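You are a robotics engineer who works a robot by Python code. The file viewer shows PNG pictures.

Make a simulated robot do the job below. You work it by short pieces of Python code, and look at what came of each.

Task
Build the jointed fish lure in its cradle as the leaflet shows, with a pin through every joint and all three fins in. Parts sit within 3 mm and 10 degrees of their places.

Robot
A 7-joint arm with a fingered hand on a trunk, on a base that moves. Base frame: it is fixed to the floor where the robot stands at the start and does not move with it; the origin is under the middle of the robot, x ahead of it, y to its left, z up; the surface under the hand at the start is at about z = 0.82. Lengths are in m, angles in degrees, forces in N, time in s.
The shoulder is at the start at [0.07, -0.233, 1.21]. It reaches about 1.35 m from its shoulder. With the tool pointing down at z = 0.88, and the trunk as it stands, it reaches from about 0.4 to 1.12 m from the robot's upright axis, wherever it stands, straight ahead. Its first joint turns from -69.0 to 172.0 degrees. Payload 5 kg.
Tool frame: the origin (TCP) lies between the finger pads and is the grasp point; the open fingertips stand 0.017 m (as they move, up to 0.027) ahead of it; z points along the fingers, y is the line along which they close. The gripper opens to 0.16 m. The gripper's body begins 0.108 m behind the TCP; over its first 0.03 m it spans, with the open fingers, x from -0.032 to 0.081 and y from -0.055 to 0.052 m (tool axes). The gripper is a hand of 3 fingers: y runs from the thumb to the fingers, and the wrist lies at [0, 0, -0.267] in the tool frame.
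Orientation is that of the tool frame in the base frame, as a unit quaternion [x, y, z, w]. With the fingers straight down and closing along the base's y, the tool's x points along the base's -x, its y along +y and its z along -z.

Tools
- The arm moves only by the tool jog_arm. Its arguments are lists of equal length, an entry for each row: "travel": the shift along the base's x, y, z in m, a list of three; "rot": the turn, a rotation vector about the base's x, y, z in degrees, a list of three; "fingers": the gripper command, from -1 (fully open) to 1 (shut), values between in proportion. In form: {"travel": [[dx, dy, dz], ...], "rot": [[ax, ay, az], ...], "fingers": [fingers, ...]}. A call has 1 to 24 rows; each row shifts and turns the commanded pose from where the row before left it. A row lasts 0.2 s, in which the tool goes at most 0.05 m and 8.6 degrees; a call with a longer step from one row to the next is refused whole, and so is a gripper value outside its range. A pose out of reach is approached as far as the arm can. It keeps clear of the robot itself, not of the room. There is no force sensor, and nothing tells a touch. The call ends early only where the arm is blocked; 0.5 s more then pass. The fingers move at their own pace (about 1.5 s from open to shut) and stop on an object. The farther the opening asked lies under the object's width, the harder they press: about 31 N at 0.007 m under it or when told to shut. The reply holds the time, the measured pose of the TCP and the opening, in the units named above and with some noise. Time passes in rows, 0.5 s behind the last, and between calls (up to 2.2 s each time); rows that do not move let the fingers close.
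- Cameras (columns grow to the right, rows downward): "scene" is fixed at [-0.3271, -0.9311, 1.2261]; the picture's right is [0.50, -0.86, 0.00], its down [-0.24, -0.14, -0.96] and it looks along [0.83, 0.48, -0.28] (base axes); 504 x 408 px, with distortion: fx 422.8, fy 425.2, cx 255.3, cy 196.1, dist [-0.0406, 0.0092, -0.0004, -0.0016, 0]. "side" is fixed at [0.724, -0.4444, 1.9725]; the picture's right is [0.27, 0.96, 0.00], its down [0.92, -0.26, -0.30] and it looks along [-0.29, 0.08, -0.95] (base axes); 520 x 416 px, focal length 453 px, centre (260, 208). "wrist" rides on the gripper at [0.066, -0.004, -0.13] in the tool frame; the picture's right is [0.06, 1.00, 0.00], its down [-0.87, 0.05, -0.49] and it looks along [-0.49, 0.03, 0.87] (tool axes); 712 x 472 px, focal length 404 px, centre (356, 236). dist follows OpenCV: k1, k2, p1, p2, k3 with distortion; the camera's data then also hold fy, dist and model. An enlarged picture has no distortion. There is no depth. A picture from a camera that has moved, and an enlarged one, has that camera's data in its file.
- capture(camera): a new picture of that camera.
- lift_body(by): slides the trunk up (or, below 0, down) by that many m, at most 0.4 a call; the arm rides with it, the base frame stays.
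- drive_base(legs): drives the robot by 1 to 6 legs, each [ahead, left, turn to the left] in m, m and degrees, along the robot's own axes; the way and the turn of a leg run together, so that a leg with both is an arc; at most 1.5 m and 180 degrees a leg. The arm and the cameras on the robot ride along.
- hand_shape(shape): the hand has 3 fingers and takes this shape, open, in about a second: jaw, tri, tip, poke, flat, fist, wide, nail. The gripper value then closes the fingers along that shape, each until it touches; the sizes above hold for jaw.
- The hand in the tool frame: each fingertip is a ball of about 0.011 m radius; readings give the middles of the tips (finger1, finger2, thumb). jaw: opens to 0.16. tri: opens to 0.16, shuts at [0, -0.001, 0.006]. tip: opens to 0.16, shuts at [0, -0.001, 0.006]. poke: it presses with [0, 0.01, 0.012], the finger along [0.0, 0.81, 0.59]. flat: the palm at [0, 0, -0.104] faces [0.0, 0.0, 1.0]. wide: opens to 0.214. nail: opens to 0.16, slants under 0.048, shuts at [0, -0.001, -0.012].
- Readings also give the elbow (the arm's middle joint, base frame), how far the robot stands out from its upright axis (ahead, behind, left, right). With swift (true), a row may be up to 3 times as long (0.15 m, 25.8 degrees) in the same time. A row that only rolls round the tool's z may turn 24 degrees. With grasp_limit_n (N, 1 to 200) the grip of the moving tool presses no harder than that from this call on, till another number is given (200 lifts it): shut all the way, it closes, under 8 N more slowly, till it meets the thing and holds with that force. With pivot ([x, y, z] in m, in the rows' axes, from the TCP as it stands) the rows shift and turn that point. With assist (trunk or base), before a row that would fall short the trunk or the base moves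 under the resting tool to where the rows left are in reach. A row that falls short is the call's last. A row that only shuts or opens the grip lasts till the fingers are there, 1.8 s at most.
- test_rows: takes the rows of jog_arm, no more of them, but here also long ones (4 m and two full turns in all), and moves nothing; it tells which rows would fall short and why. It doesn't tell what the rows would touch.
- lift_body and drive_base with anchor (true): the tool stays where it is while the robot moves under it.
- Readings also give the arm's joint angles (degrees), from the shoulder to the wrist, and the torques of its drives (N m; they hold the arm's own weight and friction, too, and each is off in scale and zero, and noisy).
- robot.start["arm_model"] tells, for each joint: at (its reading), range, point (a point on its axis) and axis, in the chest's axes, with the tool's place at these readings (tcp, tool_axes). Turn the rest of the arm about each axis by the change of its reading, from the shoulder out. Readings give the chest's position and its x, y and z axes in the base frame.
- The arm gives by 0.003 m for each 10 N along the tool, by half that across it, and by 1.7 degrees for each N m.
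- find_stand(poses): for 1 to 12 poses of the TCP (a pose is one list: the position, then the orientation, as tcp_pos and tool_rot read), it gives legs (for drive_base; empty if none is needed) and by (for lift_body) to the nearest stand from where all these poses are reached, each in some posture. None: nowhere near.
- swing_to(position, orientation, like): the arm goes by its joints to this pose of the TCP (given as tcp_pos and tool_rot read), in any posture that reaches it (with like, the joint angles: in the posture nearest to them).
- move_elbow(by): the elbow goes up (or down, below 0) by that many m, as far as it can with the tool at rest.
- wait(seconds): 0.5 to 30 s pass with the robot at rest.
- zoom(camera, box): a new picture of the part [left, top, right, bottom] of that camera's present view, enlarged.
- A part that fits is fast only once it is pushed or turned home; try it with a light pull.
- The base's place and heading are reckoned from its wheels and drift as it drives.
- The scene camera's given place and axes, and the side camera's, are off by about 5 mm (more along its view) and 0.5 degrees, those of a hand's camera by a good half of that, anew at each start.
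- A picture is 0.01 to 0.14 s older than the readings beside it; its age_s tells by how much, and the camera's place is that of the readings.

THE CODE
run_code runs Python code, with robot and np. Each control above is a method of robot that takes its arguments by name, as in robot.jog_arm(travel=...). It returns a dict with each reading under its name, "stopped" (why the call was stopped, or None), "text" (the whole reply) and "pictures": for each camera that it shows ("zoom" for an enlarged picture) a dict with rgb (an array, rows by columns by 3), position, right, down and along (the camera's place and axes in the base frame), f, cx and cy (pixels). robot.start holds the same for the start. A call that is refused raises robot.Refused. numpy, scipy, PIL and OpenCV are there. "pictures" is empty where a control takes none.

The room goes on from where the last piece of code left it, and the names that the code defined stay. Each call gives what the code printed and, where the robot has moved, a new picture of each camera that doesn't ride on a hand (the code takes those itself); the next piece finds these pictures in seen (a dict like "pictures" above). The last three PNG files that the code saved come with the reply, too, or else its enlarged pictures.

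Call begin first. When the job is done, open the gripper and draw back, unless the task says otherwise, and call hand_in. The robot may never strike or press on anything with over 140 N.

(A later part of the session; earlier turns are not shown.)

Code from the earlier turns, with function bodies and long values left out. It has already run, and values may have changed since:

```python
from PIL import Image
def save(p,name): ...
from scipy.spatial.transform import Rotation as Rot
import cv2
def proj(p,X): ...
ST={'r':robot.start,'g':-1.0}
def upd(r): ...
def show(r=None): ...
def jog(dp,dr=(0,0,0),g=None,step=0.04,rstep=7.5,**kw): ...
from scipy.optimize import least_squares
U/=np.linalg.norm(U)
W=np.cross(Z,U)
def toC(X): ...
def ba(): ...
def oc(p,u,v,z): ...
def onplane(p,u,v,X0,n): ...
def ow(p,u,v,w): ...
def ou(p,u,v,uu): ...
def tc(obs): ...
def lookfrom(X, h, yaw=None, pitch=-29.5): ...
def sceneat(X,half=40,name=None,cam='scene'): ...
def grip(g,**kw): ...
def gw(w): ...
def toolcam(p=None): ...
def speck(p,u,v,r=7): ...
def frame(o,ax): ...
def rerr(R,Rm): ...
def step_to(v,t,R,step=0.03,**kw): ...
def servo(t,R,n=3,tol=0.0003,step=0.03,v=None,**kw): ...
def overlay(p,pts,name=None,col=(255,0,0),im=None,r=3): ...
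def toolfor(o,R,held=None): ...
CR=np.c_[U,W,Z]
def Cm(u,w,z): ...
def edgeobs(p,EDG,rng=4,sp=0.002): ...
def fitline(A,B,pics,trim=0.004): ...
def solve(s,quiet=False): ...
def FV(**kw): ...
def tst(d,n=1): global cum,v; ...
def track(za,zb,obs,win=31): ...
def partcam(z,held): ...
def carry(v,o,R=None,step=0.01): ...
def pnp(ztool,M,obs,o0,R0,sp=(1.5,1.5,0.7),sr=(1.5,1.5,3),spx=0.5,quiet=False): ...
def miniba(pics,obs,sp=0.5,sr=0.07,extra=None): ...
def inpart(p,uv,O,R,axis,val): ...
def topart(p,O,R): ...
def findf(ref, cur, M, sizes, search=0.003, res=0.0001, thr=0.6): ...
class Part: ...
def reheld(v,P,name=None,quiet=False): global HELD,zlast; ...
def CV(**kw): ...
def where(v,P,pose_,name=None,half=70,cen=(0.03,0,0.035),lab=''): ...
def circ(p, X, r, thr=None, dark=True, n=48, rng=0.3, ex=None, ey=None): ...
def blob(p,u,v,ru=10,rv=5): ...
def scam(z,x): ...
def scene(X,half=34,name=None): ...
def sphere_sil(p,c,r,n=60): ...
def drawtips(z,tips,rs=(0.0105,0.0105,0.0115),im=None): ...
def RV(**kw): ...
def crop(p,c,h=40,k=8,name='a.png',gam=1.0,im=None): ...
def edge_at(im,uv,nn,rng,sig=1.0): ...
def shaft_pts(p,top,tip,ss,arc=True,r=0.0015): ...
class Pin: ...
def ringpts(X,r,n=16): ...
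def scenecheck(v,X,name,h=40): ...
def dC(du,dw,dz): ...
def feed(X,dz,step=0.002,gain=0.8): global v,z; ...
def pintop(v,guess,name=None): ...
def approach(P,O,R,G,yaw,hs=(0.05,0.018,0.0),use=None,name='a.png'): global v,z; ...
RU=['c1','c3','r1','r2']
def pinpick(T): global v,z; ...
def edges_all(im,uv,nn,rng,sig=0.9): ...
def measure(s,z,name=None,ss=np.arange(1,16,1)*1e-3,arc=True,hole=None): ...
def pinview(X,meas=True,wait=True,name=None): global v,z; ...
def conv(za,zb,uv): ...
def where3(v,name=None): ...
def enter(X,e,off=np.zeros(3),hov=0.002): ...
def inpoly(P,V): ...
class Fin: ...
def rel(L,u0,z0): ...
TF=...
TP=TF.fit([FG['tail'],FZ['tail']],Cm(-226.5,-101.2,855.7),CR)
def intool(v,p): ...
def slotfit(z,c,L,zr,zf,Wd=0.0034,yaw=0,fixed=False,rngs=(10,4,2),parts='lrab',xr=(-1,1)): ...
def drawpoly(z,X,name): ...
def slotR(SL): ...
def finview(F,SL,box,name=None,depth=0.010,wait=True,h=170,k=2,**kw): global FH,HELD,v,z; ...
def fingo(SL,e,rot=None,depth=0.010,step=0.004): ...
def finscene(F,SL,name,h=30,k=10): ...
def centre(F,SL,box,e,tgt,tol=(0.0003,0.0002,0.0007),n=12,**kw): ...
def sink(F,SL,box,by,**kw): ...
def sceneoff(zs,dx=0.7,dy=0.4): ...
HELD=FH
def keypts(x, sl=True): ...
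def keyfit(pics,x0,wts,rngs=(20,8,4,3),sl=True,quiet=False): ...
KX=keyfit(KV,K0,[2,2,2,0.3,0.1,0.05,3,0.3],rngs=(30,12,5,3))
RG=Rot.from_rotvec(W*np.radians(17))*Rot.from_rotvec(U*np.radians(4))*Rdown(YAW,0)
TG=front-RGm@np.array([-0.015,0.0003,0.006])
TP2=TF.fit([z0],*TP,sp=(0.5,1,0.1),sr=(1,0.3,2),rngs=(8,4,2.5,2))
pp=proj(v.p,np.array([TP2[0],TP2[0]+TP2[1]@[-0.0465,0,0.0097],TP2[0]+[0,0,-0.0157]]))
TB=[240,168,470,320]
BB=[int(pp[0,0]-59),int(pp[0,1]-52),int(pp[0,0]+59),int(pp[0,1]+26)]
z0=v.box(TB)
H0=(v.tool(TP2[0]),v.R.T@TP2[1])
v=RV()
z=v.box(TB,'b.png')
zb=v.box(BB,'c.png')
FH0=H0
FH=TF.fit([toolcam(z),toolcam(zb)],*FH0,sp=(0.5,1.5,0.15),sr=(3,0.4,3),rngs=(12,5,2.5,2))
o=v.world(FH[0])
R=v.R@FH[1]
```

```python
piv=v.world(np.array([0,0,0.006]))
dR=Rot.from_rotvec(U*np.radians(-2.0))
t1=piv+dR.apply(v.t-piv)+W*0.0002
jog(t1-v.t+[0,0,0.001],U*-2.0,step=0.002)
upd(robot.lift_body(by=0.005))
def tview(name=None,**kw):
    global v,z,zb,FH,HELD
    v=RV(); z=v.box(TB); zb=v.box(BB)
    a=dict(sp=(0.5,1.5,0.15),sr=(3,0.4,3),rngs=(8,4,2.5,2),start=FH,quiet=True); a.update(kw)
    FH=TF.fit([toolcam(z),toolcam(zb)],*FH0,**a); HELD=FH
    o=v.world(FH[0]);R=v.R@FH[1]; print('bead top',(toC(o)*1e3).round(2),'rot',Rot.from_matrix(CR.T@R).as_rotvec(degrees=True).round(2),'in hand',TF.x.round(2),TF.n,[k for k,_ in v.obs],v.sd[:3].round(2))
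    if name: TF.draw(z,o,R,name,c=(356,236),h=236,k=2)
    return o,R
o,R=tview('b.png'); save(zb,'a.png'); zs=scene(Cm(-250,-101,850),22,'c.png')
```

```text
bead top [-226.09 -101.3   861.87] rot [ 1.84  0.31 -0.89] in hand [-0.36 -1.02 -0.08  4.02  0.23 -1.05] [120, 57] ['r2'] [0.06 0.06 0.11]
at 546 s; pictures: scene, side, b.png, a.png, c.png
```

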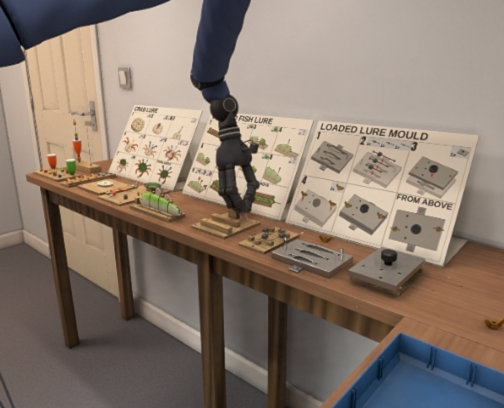

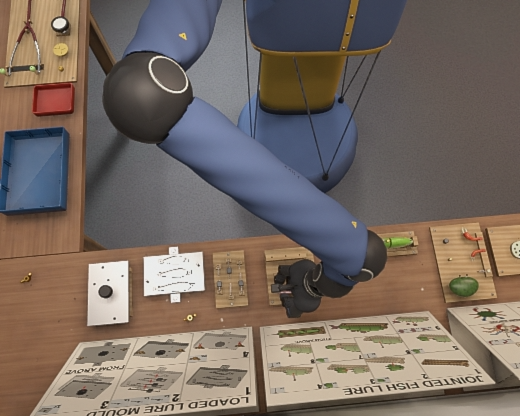

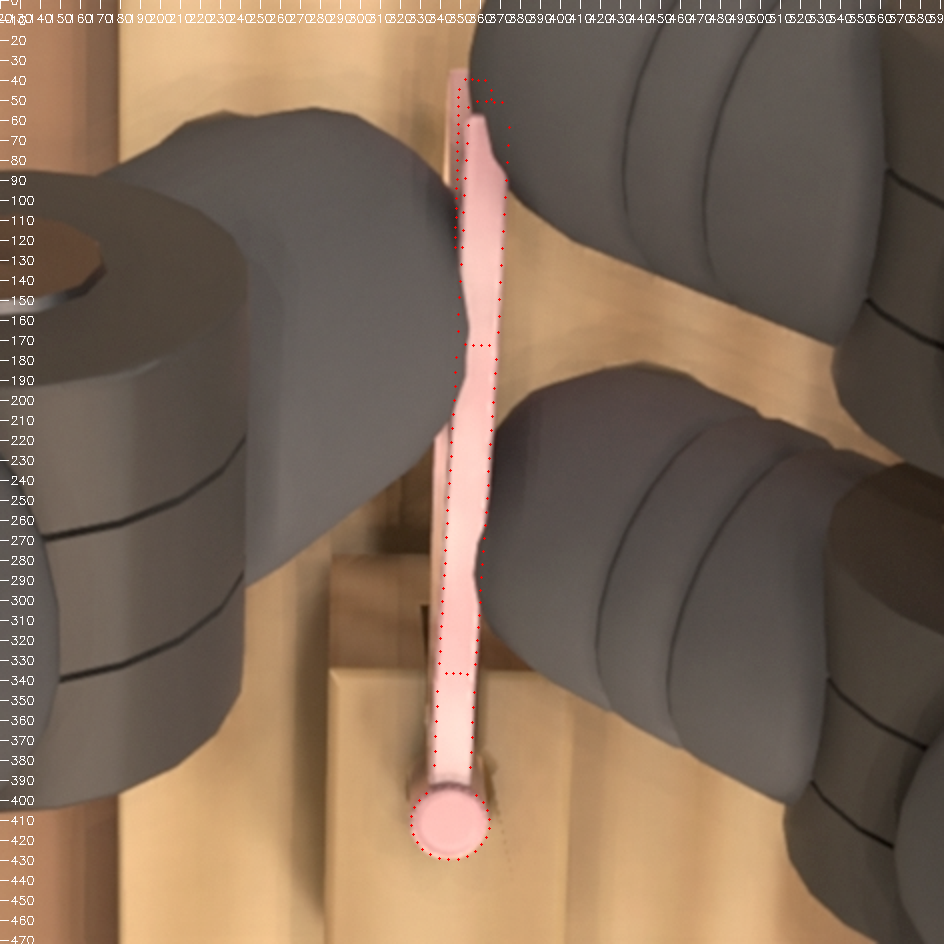

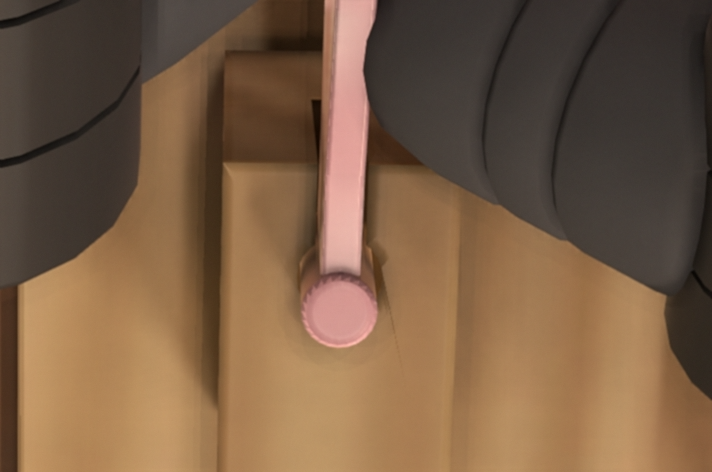

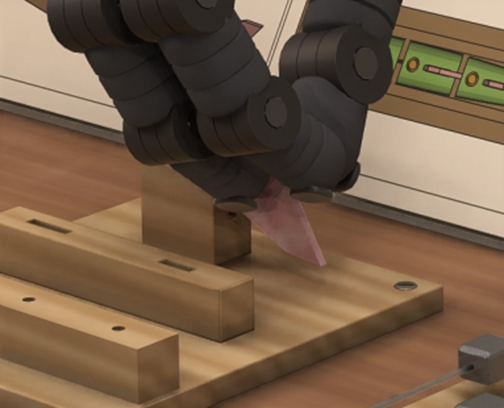

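```python
upd(robot.lift_body(by=0.005))
o,R=tview(sp=(0.5,1.5,1),sr=(3,3,3))
upd(robot.lift_body(by=0.02))
o,R=tview('b.png',sp=(0.5,1.5,1),sr=(3,3,3)); save(zb,'a.png'); zs=scene(o+dC(-0.02,0,-0.01),18,'c.png'); show()
```

```text
bead top [-225.7  -101.36  865.36] rot [ 3.09  0.72 -1.11] in hand [ 0.27 -0.92 -1.03  5.21  0.6  -1.29] [113, 60] ['r2'] [0.06 0.06 0.1 ]
bead top [-225.37 -101.73  886.58] rot [ 2.04 -0.46 -1.43] in hand [ 0.48 -1.23 -0.67  4.19 -0.45 -1.59] [123, 59] ['r2'] [0.09 0.09 0.12]
t 548.8 tcp [0.6116, -0.3453, 0.896] x [-0.1837 -0.9378  0.2946] z [-0.0942 -0.2815 -0.9549] w 0.0 tips [[0.0152, 0.0089, 0.0064], [-0.0159, 0.0102, 0.006], [0.0001, -0.0114, 0.0057]] q [113.0, 11.5, -130.2, 94.2, -71.6, 17.4, -17.9]
at 549 s; pictures: scene, side, b.png, a.png, c.png
```

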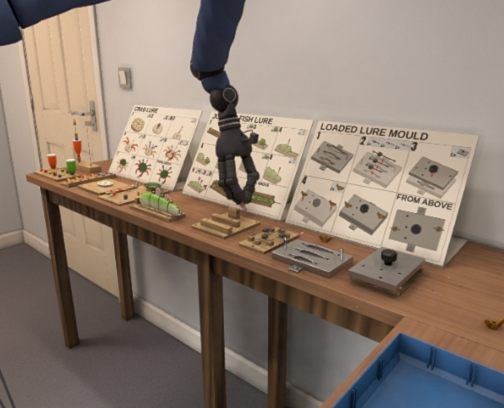

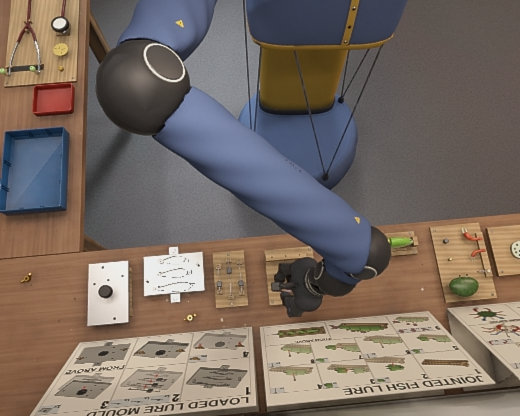

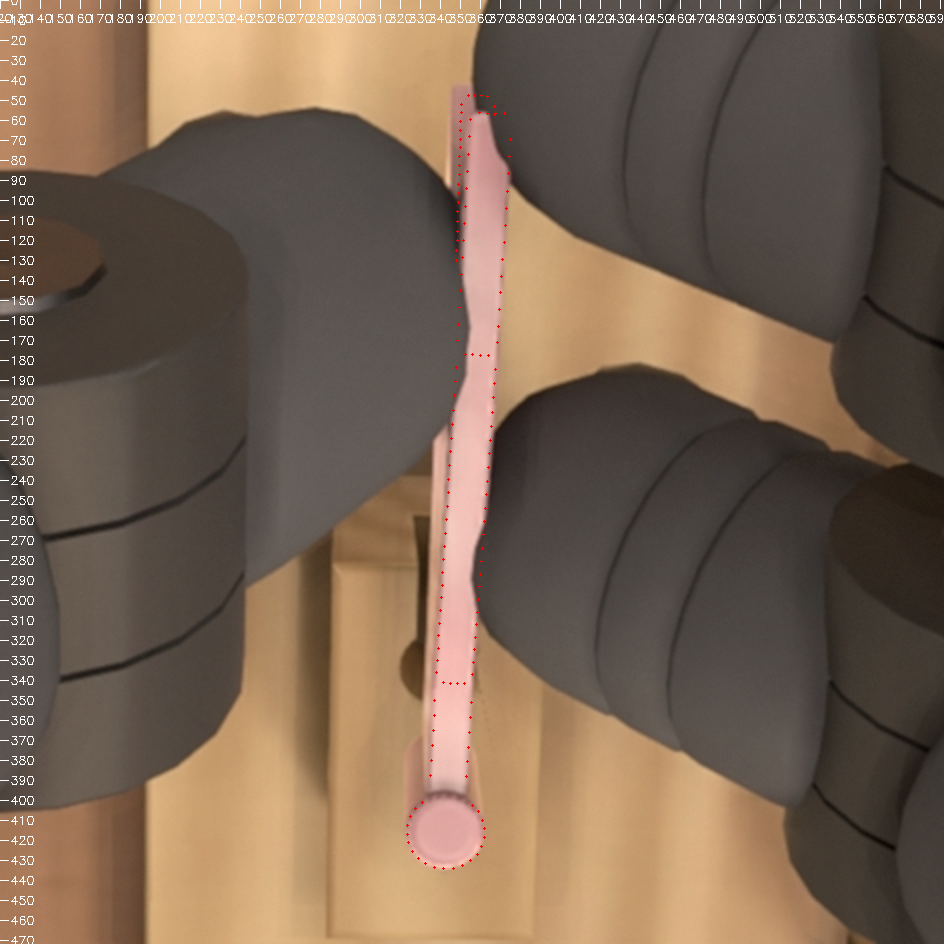

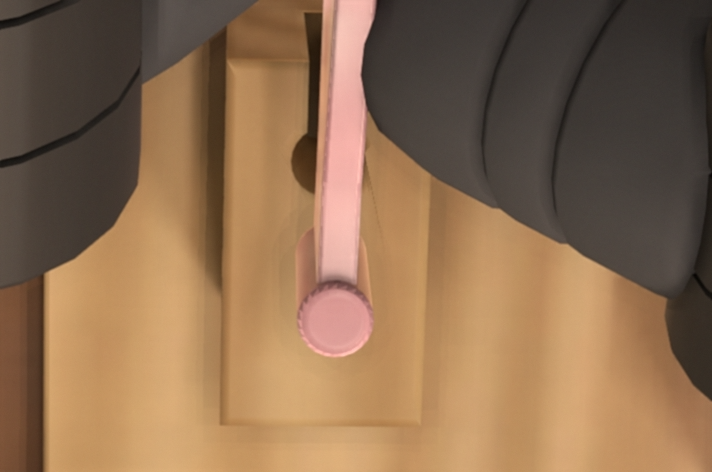

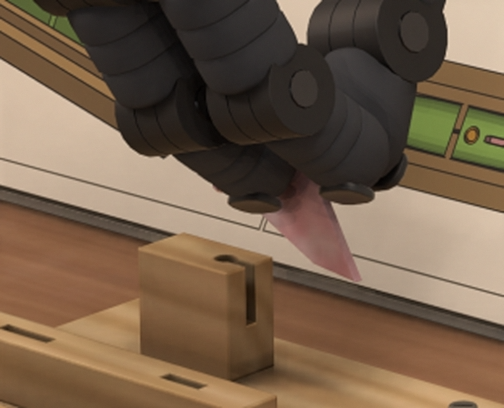

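```python
upd(robot.lift_body(by=0.015))
o,R=tview(sp=(0.5,1.5,1),sr=(3,3,3))
Rside=Rot.from_euler('z',43,degrees=True).as_matrix()@CR@Rot.from_rotvec([0,2.5,0],degrees=True).as_matrix()
t,Rt=toolfor(Cm(-140,-10,900),Rside)
step_to(v,t,Rt,step=0.012,rstep=4)
o,R=tview('b.png',sp=(0.5,1.5,1),sr=(3,3,3)); save(zb,'a.png'); zs=scene(o+R@[-0.02,0,-0.01],18,'c.png'); show()
print(Rot.from_matrix(Rside.T@R).as_rotvec(degrees=True))
```

```text
bead top [-225.37 -101.68  901.39] rot [ 1.14 -0.46 -1.11] in hand [ 0.47 -1.2  -0.63  3.26 -0.43 -1.31] [130, 60] ['r2'] [0.1  0.07 0.12]
bead top [-139.93   -9.76  899.31] rot [-1.47  2.75 43.11] in hand [ 0.6  -0.9  -0.92  2.88  0.41 -1.21] [130, 60] ['c1'] [0.11 0.08 0.06]
t 553.4 tcp [0.5608, -0.2398, 0.9111] x [ 0.5099 -0.7905  0.3393] z [ 0.1653 -0.2971 -0.9404] w 0.0 tips [[0.0152, 0.0089, 0.0064], [-0.0159, 0.0102, 0.006], [0.0, -0.0111, 0.0046]] q [117.1, 6.3, -128.7, 111.6, -64.9, 1.9, -38.6]
[-0.3545  0.5273  0.1083]
at 553 s; pictures: scene, side, b.png, a.png, c.png
```

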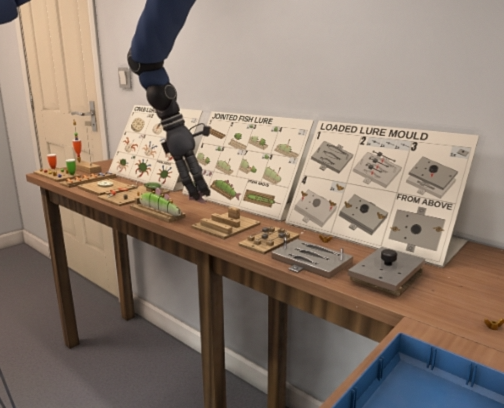

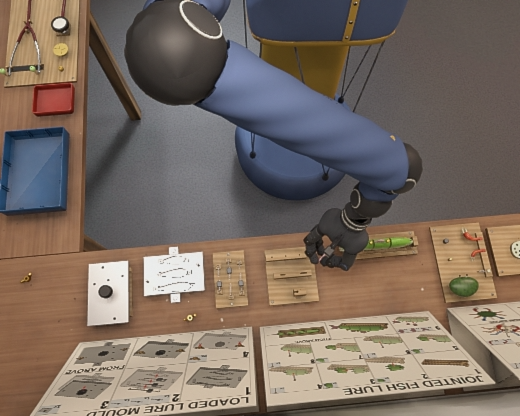

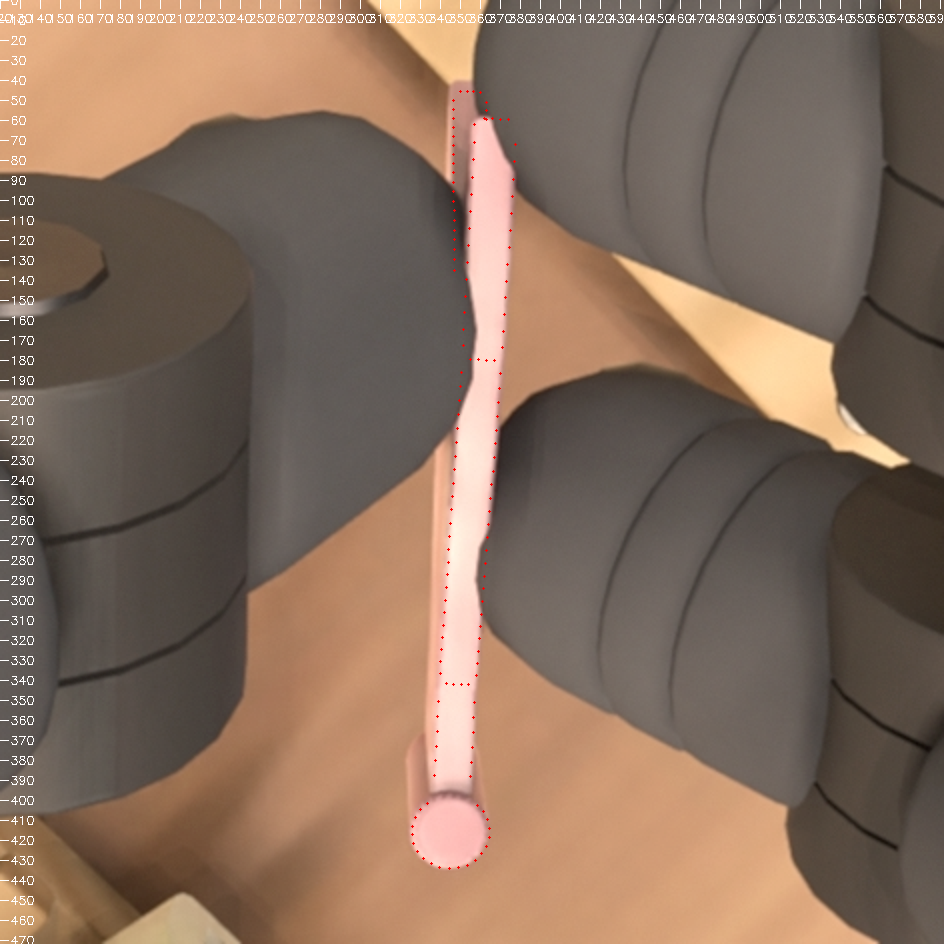

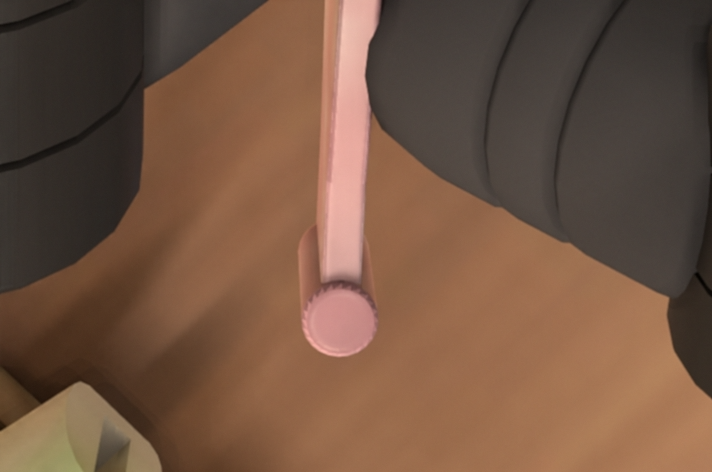

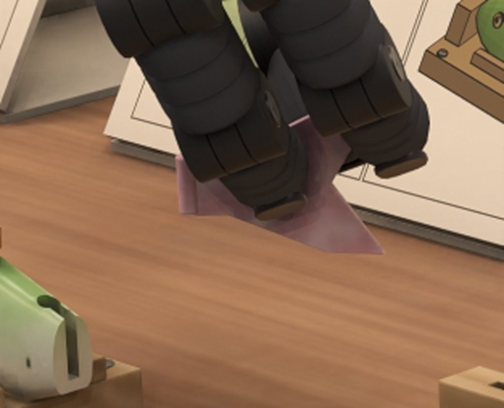

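```python
zs=sceneoff(scene(o+R@[-0.012,0,-0.008],10)); ZSB=zs
def beadpts(o,R,L,dl,p,r=2.48e-3):
    ax=R@np.array([np.sin(np.radians(dl)),0,-np.cos(np.radians(dl))])
    vd=o-np.array(p['position']); s=np.cross(ax,vd); s/=np.linalg.norm(s); q=np.cross(s,ax)
    pts=[o+ax*t+sg*s*r for t in np.linspace(0.0005,L-0.0005,14) for sg in(-1,1)]
    pts+=[o+ax*L+(r-0.0003)*(np.cos(a)*s+np.sin(a)*q) for a in np.linspace(0,2*np.pi,24,endpoint=False)]
    pts+=[o+ax*0.0003+r*(np.cos(a)*s+np.sin(a)*q) for a in np.linspace(0,2*np.pi,24,endpoint=False)]
    return np.array(pts)
def drawpts(p,X,c,h,k,name,gam=0.85,X2=None):
    a=crop(p,c,h,k,None,gam); og=np.array([int(c[0])-h,int(c[1])-h])
    for q in proj(p,X): cv2.circle(a,tuple(((q-og)*k).astype(int).tolist()),1,(255,0,0),-1)
    if X2 is not None:
        for q in proj(p,X2): cv2.circle(a,tuple(((q-og)*k).astype(int).tolist()),1,(0,0,255),-1)
    Image.fromarray(a).save(name)
drawpts(zs,beadpts(o,R,0.016,3,zs),proj(zs,o+[0,0,-0.008]),45,10,'a.png')
drawpts(zb,beadpts(o,R,0.016,3,zb),proj(zb,o+[0,0,-0.008]),90,5,'b.png')
TF.draw(zs,o,R,'c.png',h=150,k=3)
```

```text
at 553 s; pictures: a.png, b.png, c.png
```

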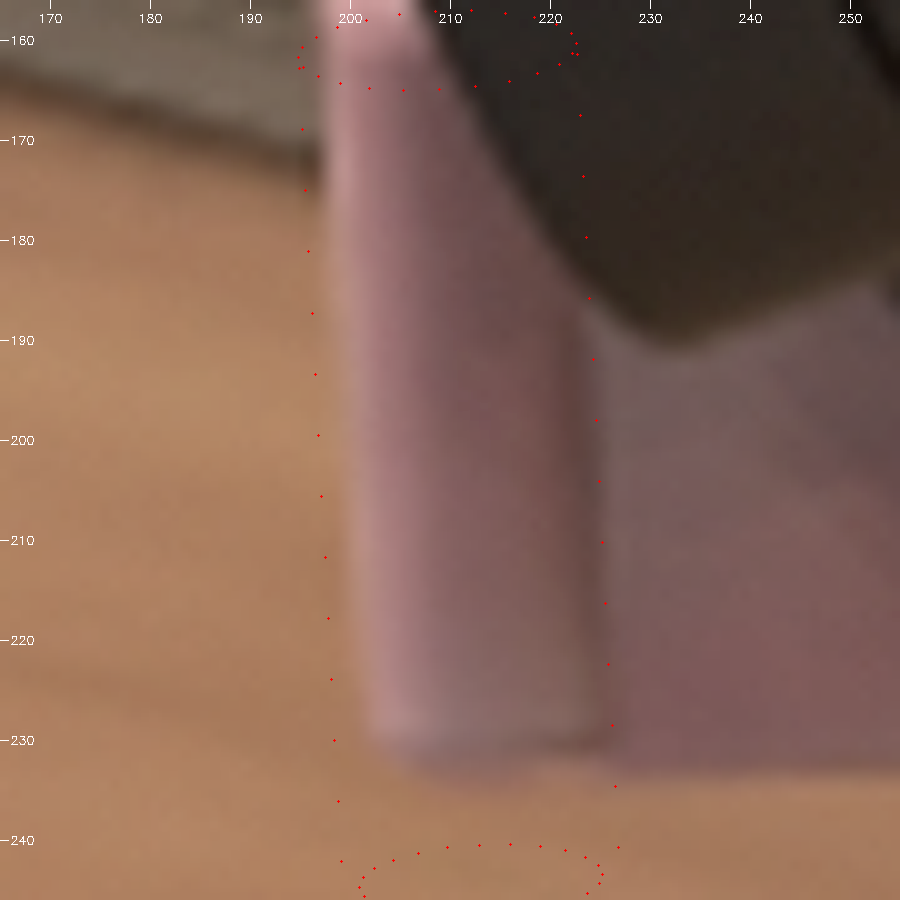

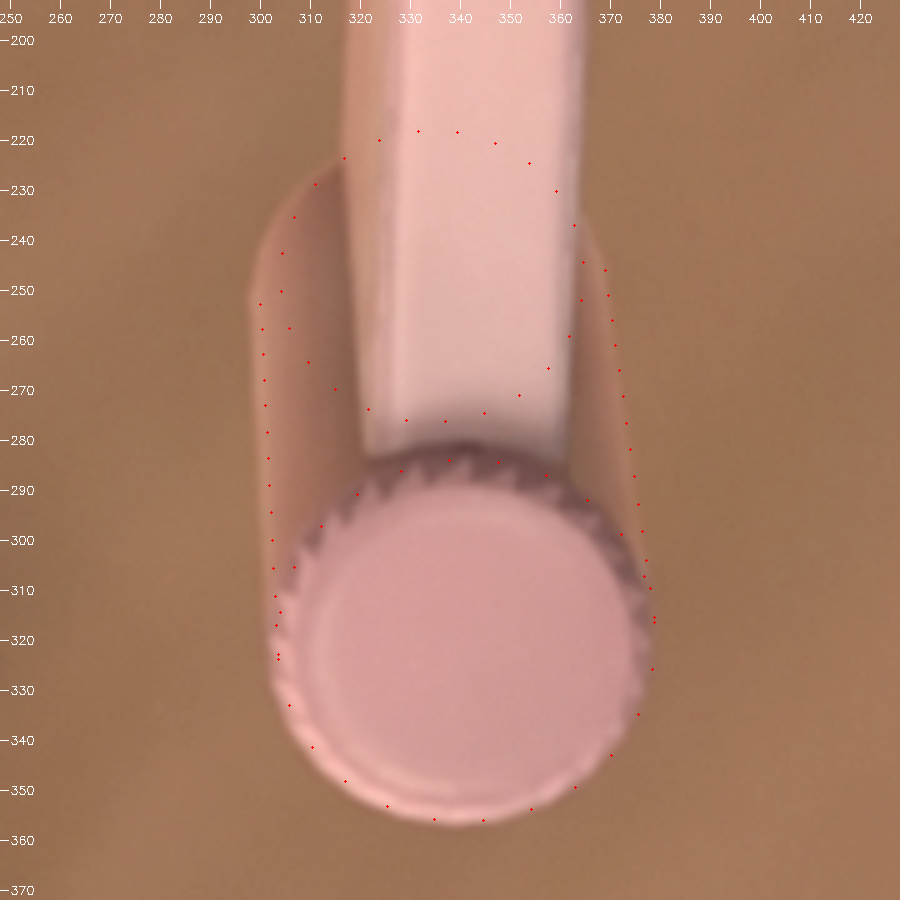

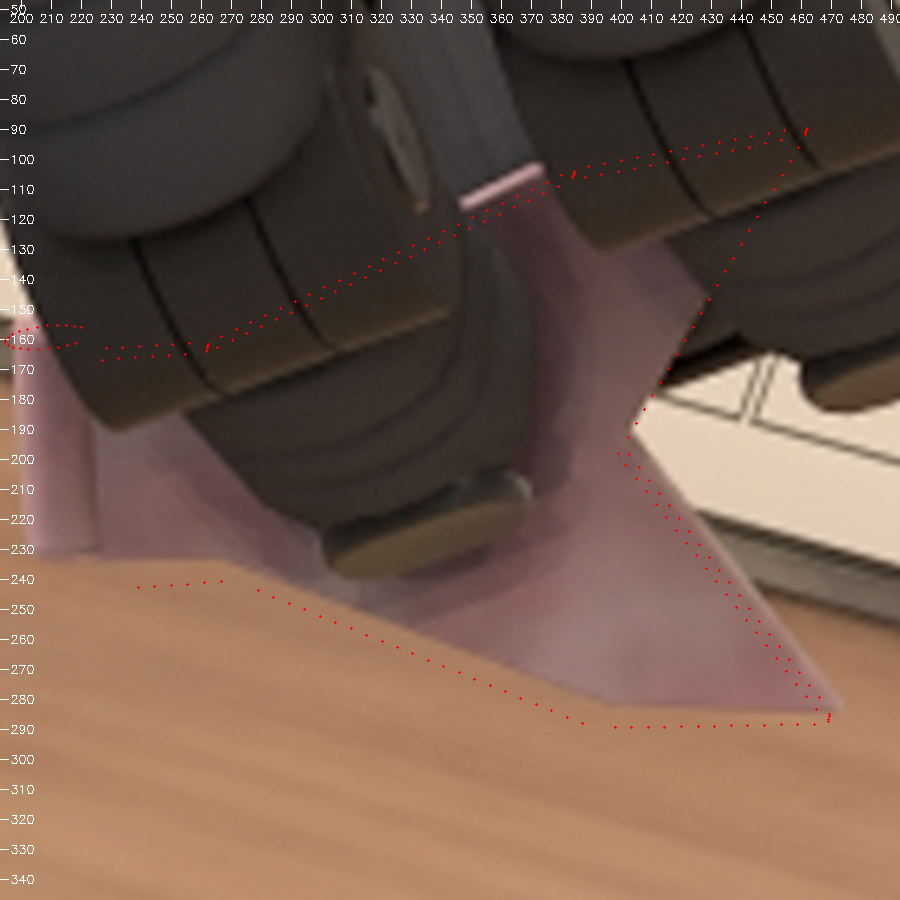

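```python
FH=TF.fit([toolcam(z),toolcam(zb)],*FH0,sp=(0.5,1.5,0.1),sr=(5,0.4,3),rngs=(8,4,2.5,2),start=FH)
o=v.world(FH[0]);R=v.R@FH[1]; print(Rot.from_matrix(Rside.T@R).as_rotvec(degrees=True))
# left silhouette edge of the bead in the scene picture
im=ZSB['rgb'].astype('float32'); E=[]
for y in range(163,228,3):
    x0=197.3+(y-160)*0.065
    prof=im[y-1:y+2,int(x0)-7:int(x0)+8].mean(0); b=prof[:,2]/prof[:,1]; 
    lo,hi=b[:3].mean(),b[-4:].mean()
    i=np.where(b>(lo+hi)/2)[0][0]; E.append((y+0.5,int(x0)-7+i-1+((lo+hi)/2-b[i-1])/(b[i]-b[i-1])+0.5))
E=np.array(E); print(E.round(1).T); E=E[E[:,0]>180]; print(np.polyfit(E[:,0],E[:,1],1))
for dl in(1,2,3):
    q=proj(ZSB,beadpts(o,R,0.0143,dl,ZSB)[:28]); q=q[q[:,0]<q[:,0].mean()]; print(dl,np.polyfit(q[:,1],q[:,0],1))
drawpts(ZSB,beadpts(o,R,0.0143,2,ZSB),proj(ZSB,o+[0,0,-0.007]),45,10,'a.png')
drawpts(zb,beadpts(o,R,0.0143,2,zb),proj(zb,o+[0,0,-0.008]),90,5,'b.png')
```

```text
fin fit [ 0.22 -0.97 -0.    2.73  1.22 -1.07] sd [0.04 0.02 0.09 0.16 0.2  0.06] [127, 59] med 0.39
[-0.5218  1.3381  0.2294]
[[163.5 166.5 169.5 172.5 175.5 178.5 181.5 184.5 187.5 190.5 193.5 196.5
  199.5 202.5 205.5 208.5 211.5 214.5 217.5 220.5 223.5 226.5]
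 [197.6 197.7 197.5 197.4 197.9 198.4 198.6 198.8 199.3 199.5 199.8 199.8
  200.  200.2 200.3 200.4 200.5 200.7 201.  201.3 201.6 201.6]]
[  0.0634 187.2607]
1 [  0.1052 180.0237]
2 [  0.0868 182.8914]
3 [  0.0684 185.7497]
at 553 s; pictures: a.png, b.png
```

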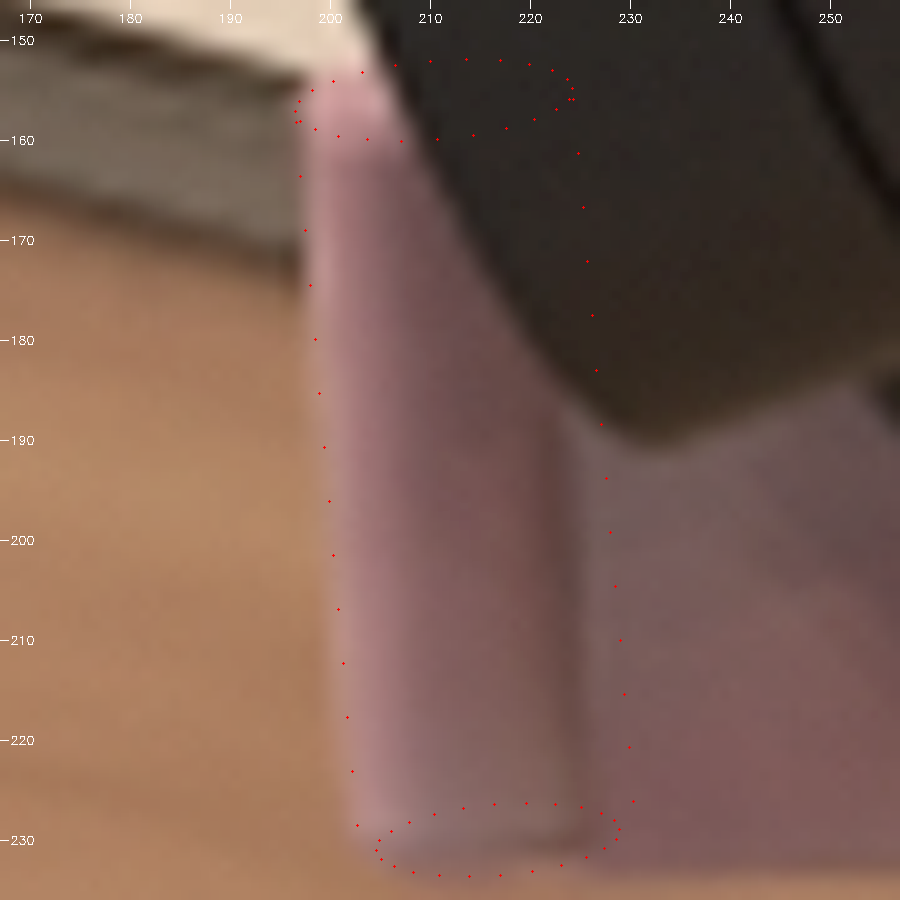

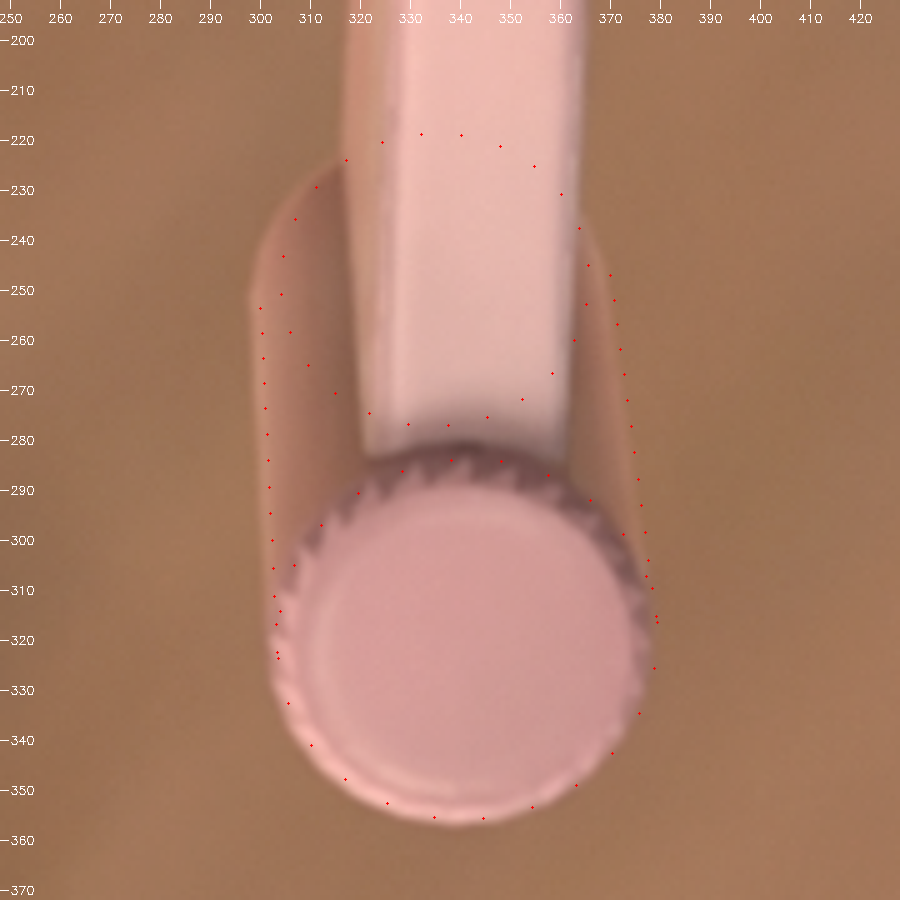

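```python
BL=0.0143; BR=0.00248
BH0=(FH[0].copy(),FH[1]@Rot.from_rotvec([0,-3.27,0],degrees=True).as_matrix())   # bead frame in the tool: z = bead axis
def beadsil(o,R,cam):
    ax=-R[:,2]; vd=o-cam; s=np.cross(ax,vd); s/=np.linalg.norm(s); q=np.cross(s,ax); 
    if q@R[:,0]<0: q=-q
    P=[];N=[]
    for t in np.linspace(0.002,BL-0.001,8):
        for sg in(-1,1): P.append(o+ax*t+sg*s*BR);N.append(sg*s)
    for a in np.radians(np.linspace(5,175,18)):
        n=np.cos(a)*s+np.sin(a)*q; P.append(o+ax*0.0003+BR*n);N.append(n)
    for a in np.radians([-10,-20,-30,-40,-50,-130,-140,-150,-160,-170]):
        n=np.cos(a)*s+np.sin(a)*q; P.append(o+ax*BL+BR*n);N.append(n)
    return np.array(P),np.array(N)
def beadfit(p,B0,start=None,rngs=(8,3,2),sp=(0.5,1,0.03),sr=(3,0.5)):
    im=p['rgb'].astype('float32'); cam=np.array(p['position'])
    PP=lambda x:(B0[0]+B0[1]@x[:3]*1e-3,B0[1]@Rot.from_rotvec([x[3],x[4],0],degrees=True).as_matrix())
    x=np.zeros(5) if start is None else start.copy()
    for rng in rngs:
        P,N=beadsil(*PP(x),cam); uv=proj(p,P); nn=proj(p,P+N*1e-4)-uv; nn/=np.linalg.norm(nn,axis=1)[:,None]; I=[];T=[]
        for i in range(len(P)):
            E=[e for e in edges_all(im,uv[i],nn[i],rng) for q in [im[int(uv[i,1]+(e[0]-2)*nn[i,1]),int(uv[i,0]+(e[0]-2)*nn[i,0])]] if q[0]>1.1*q[1] and q[2]>0.7*q[1]]
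            if E:
                gm=max(e[1] for e in E); e=max([e for e in E if e[1]>0.5*gm],key=lambda e:e[0]); I.append(i);T.append(uv[i]+e[0]*nn[i])
        f=lambda x:np.r_[((proj(p,beadsil(*PP(x),cam)[0][I])-np.array(T))*nn[I]).sum(1)/0.7,x[:3]/sp,x[3:]/sr]
        r=least_squares(f,x,loss='soft_l1',f_scale=1);x=r.x
    return PP(x),x,len(I),np.median(np.abs(r.fun))
B,bx,n_,m_=beadfit(toolcam(zb),BH0); print(bx.round(2),n_,m_)
BH0=B; FHref=FH
KEY=Cm(*KX[:3]); RK=Rot.from_euler('z',KX[6],degrees=True).as_matrix()@CR
def beadgo(h,B,step=0.01,off=(0,0),rstep=4):
    t,Rt=toolfor(KEY+dC(off[0],off[1],h+BL),RK,B); step_to(v,t,Rt,step=step,rstep=rstep)
t,Rt=toolfor(Cm(-125,-3,900),RK,B); step_to(v,t,Rt,step=0.012,rstep=4)
v=RV(); beadgo(0.008,B)
bx=np.zeros(5)
def bview(name=None,**kw):
    global v,z,zb,B,bx,FH
    v=RV(); z=v.box(TB); zb=v.box(BB)
    FH=TF.fit([toolcam(z),toolcam(zb)],*FH0,sp=(0.5,1.5,0.1),sr=(5,0.4,3),rngs=(8,4,2.5,2),start=FH,quiet=True)
    B,bx,n_,m_=beadfit(toolcam(zb),BH0,start=bx,**kw)
    xx=FH[1][:,0]-B[1][:,2]*(FH[1][:,0]@B[1][:,2]); xx/=np.linalg.norm(xx); B=(B[0],np.c_[xx,np.cross(B[1][:,2],xx),B[1][:,2]])
    o=v.world(B[0]);R=v.R@B[1]; e=(o-R[:,2]*BL-KEY)@RK
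    print('bottom-key',(e*1e3).round(2),'top',((o-KEY)@RK*1e3).round(2),'rot',Rot.from_matrix(RK.T@R).as_rotvec(degrees=True).round(1),'in hand',bx.round(2),n_,round(m_,2),[k for k,_ in v.obs],v.sd[:3].round(2),'t',v.r['clock'])
    if name: drawpts(zb,beadsil(o,R,np.array(zb['position']))[0],proj(zb,o+[0,0,-0.012]),120,3,name,X2=keypts(KX)[0])
    return e
e=bview('a.png'); save(z,'b.png'); zs=scene(KEY+[0,0,0.008],20,'c.png')
```

```text
[ 0.04 -0.12  0.    0.22  0.84] 42 0.39359083171209613
bottom-key [-0.17 -0.17  6.48] top [-0.16 -0.12 20.78] rot [-0.2  0.   0. ] in hand [-0.06  0.05 -0.   -0.05  0.13] 42 0.34 ['r1'] [0.08 0.06 0.12] t 558.2
at 558 s; pictures: scene, side, a.png, b.png, c.png
```

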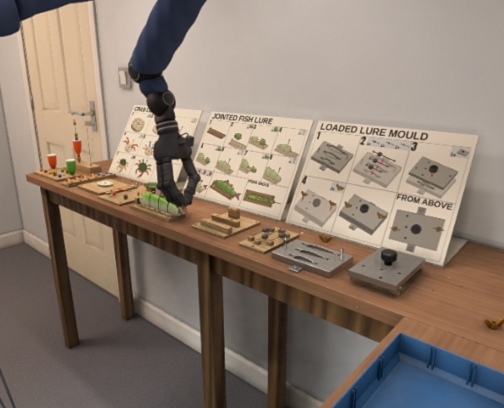

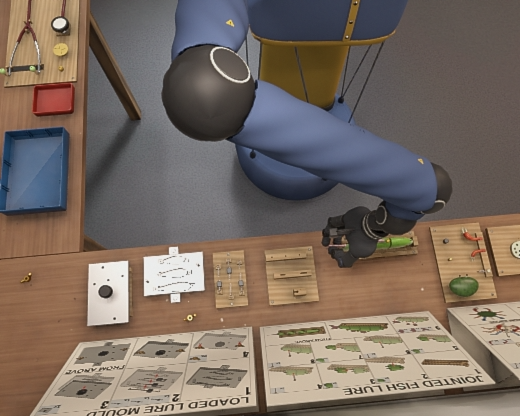

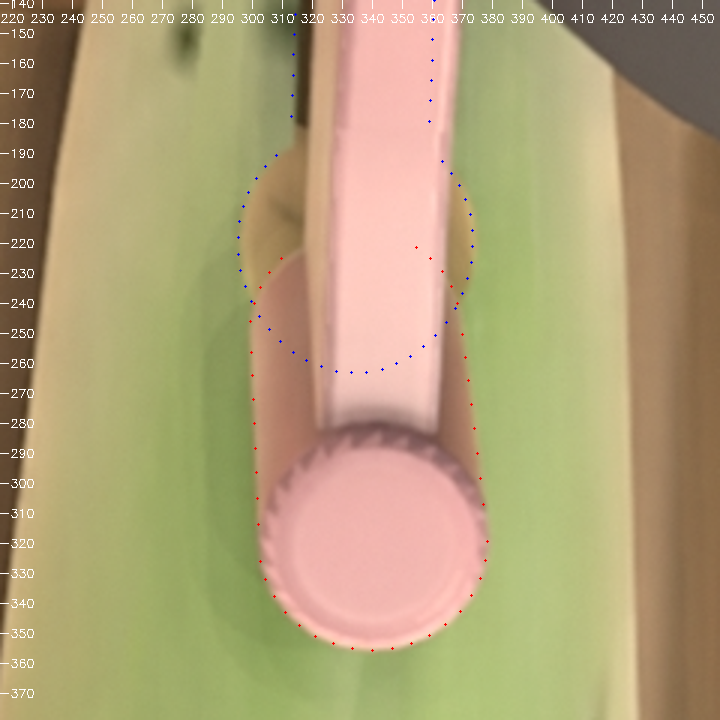

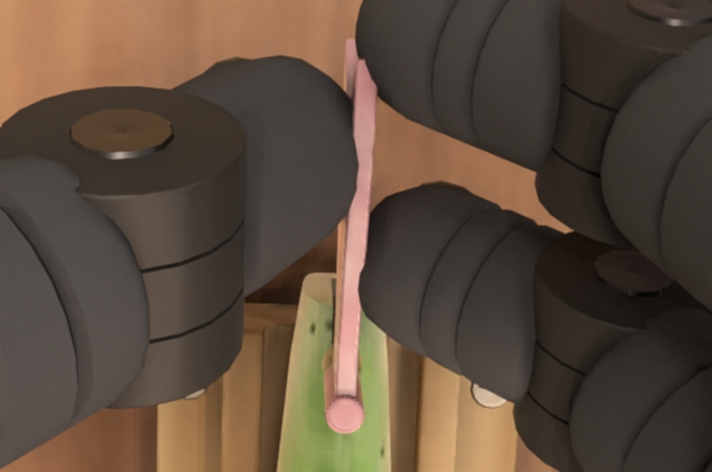

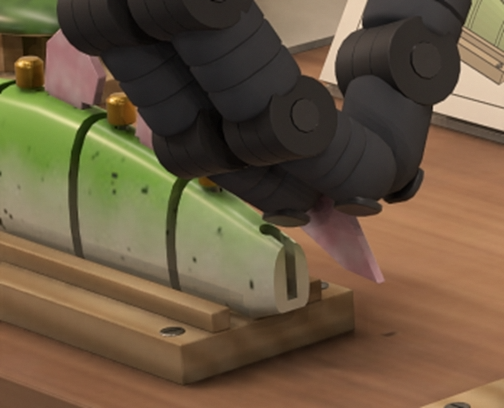

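```python
upd(robot.lift_body(by=-0.0045))
e=bview('a.png'); save(z,'b.png'); zs=scene(KEY+[0,0,0.004],20,'c.png')
```

```text
bottom-key [0.06 0.09 2.58] top [ 0.05  0.15 16.88] rot [-0.2 -0.  -0. ] in hand [-0.06  0.05 -0.   -0.01  0.11] 42 0.33 ['r1'] [0.08 0.06 0.11] t 559.3
at 559 s; pictures: scene, side, a.png, b.png, c.png
```

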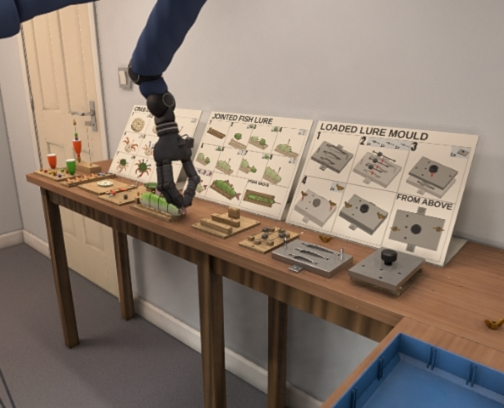

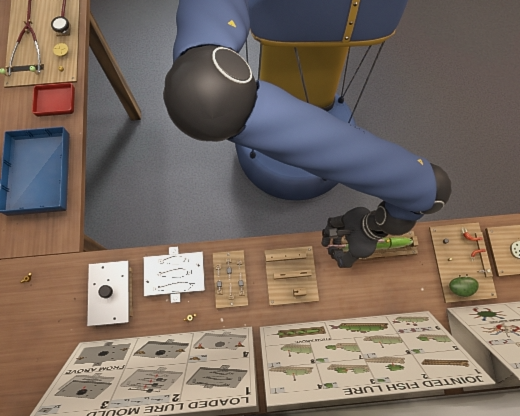

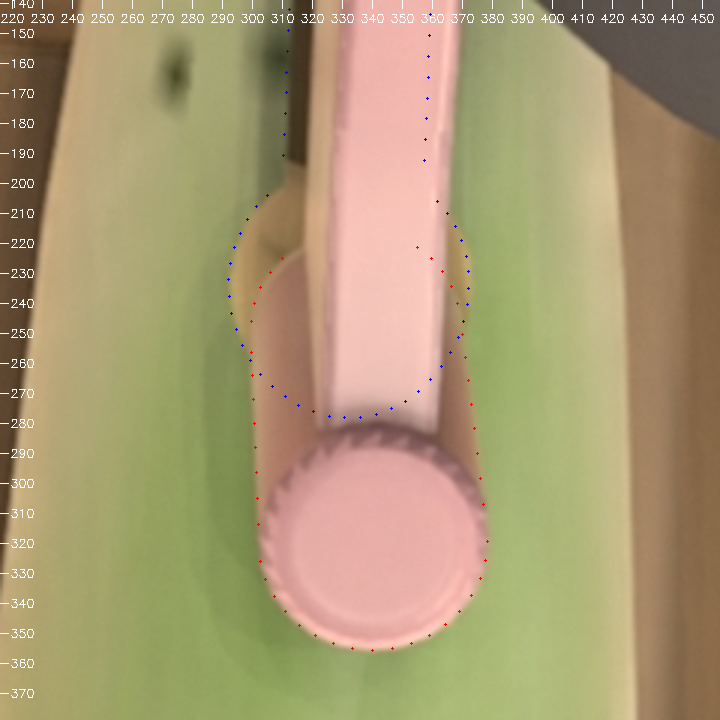

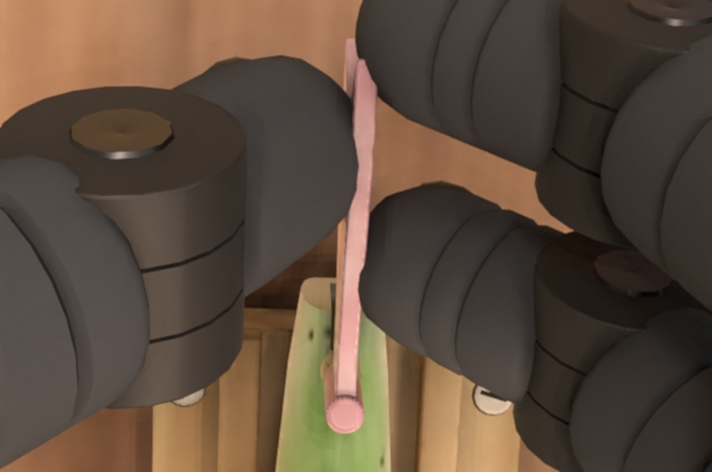

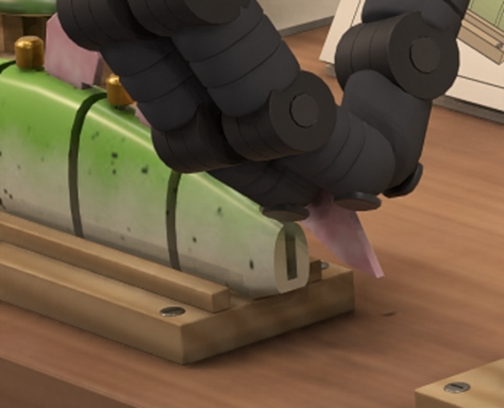

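```python
upd(robot.lift_body(by=-0.0035))
e=bview('a.png'); save(z,'b.png'); zs=scene(KEY+[0,0,0.0],20,'c.png'); print(ST['r']['joint torques'])
```

```text
bottom-key [-0.08 -0.26 -0.66] top [-0.15 -0.25 13.64] rot [-0.  -0.3 -0.2] in hand [-0.07  0.06  0.    0.08 -0.16] 40 0.34 ['r1'] [0.08 0.06 0.12] t 560.4
[53.24, 4.74, 11.77, 0.46, -0.81, 0.05, 0.12]
at 560 s; pictures: scene, side, a.png, b.png, c.png
```

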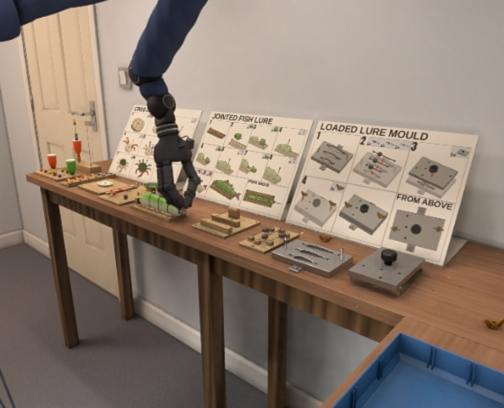

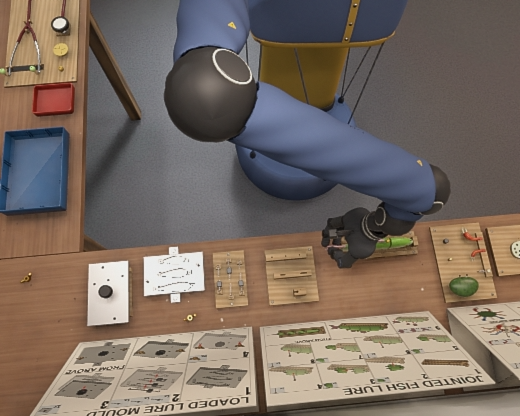

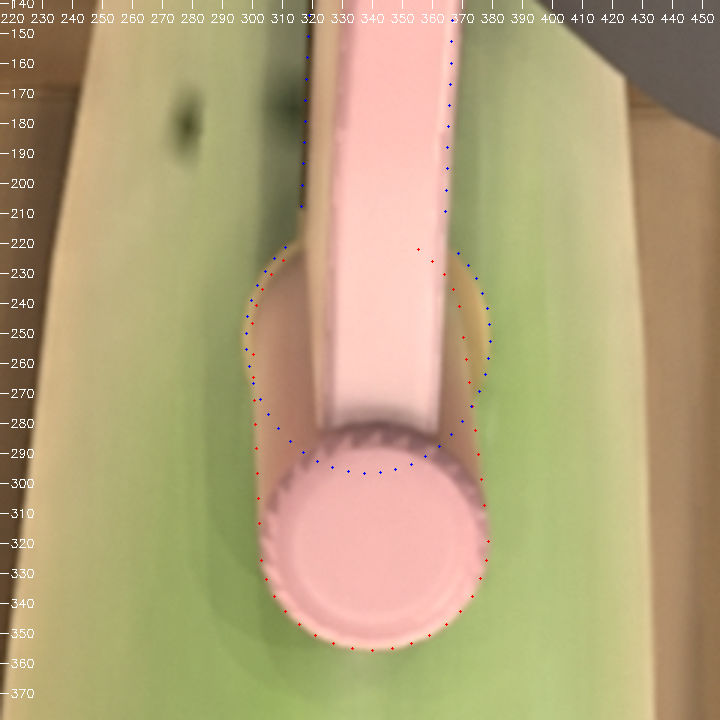

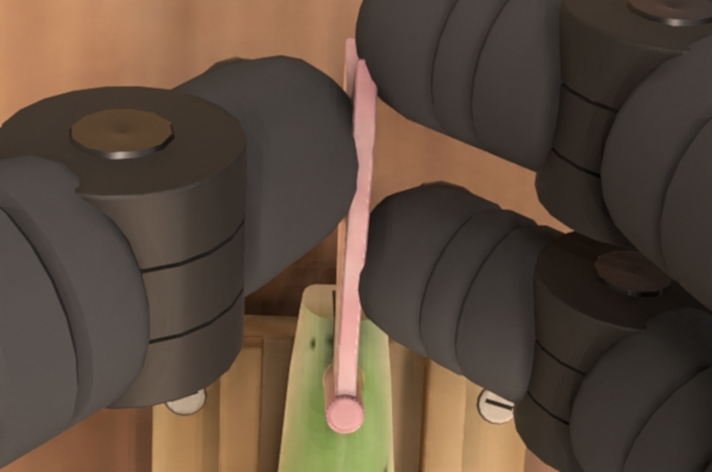

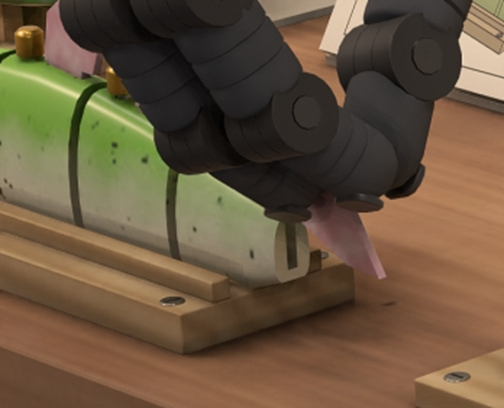

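```python
upd(robot.lift_body(by=-0.003))
e=bview('a.png'); save(z,'b.png'); zs=scene(KEY+[0,0,0.0],20,'c.png'); print(ST['r']['joint torques'])
```

```text
bottom-key [-0.12  0.04 -4.23] top [-0.25  0.25 10.07] rot [-0.8 -0.5  0. ] in hand [-0.43  0.35 -0.   -0.65 -0.33] 31 0.31 ['r1'] [0.07 0.05 0.11] t 561.7
[53.05, 4.28, 11.65, 0.43, -0.87, 0.09, 0.15]
at 562 s; pictures: scene, side, a.png, b.png, c.png
```

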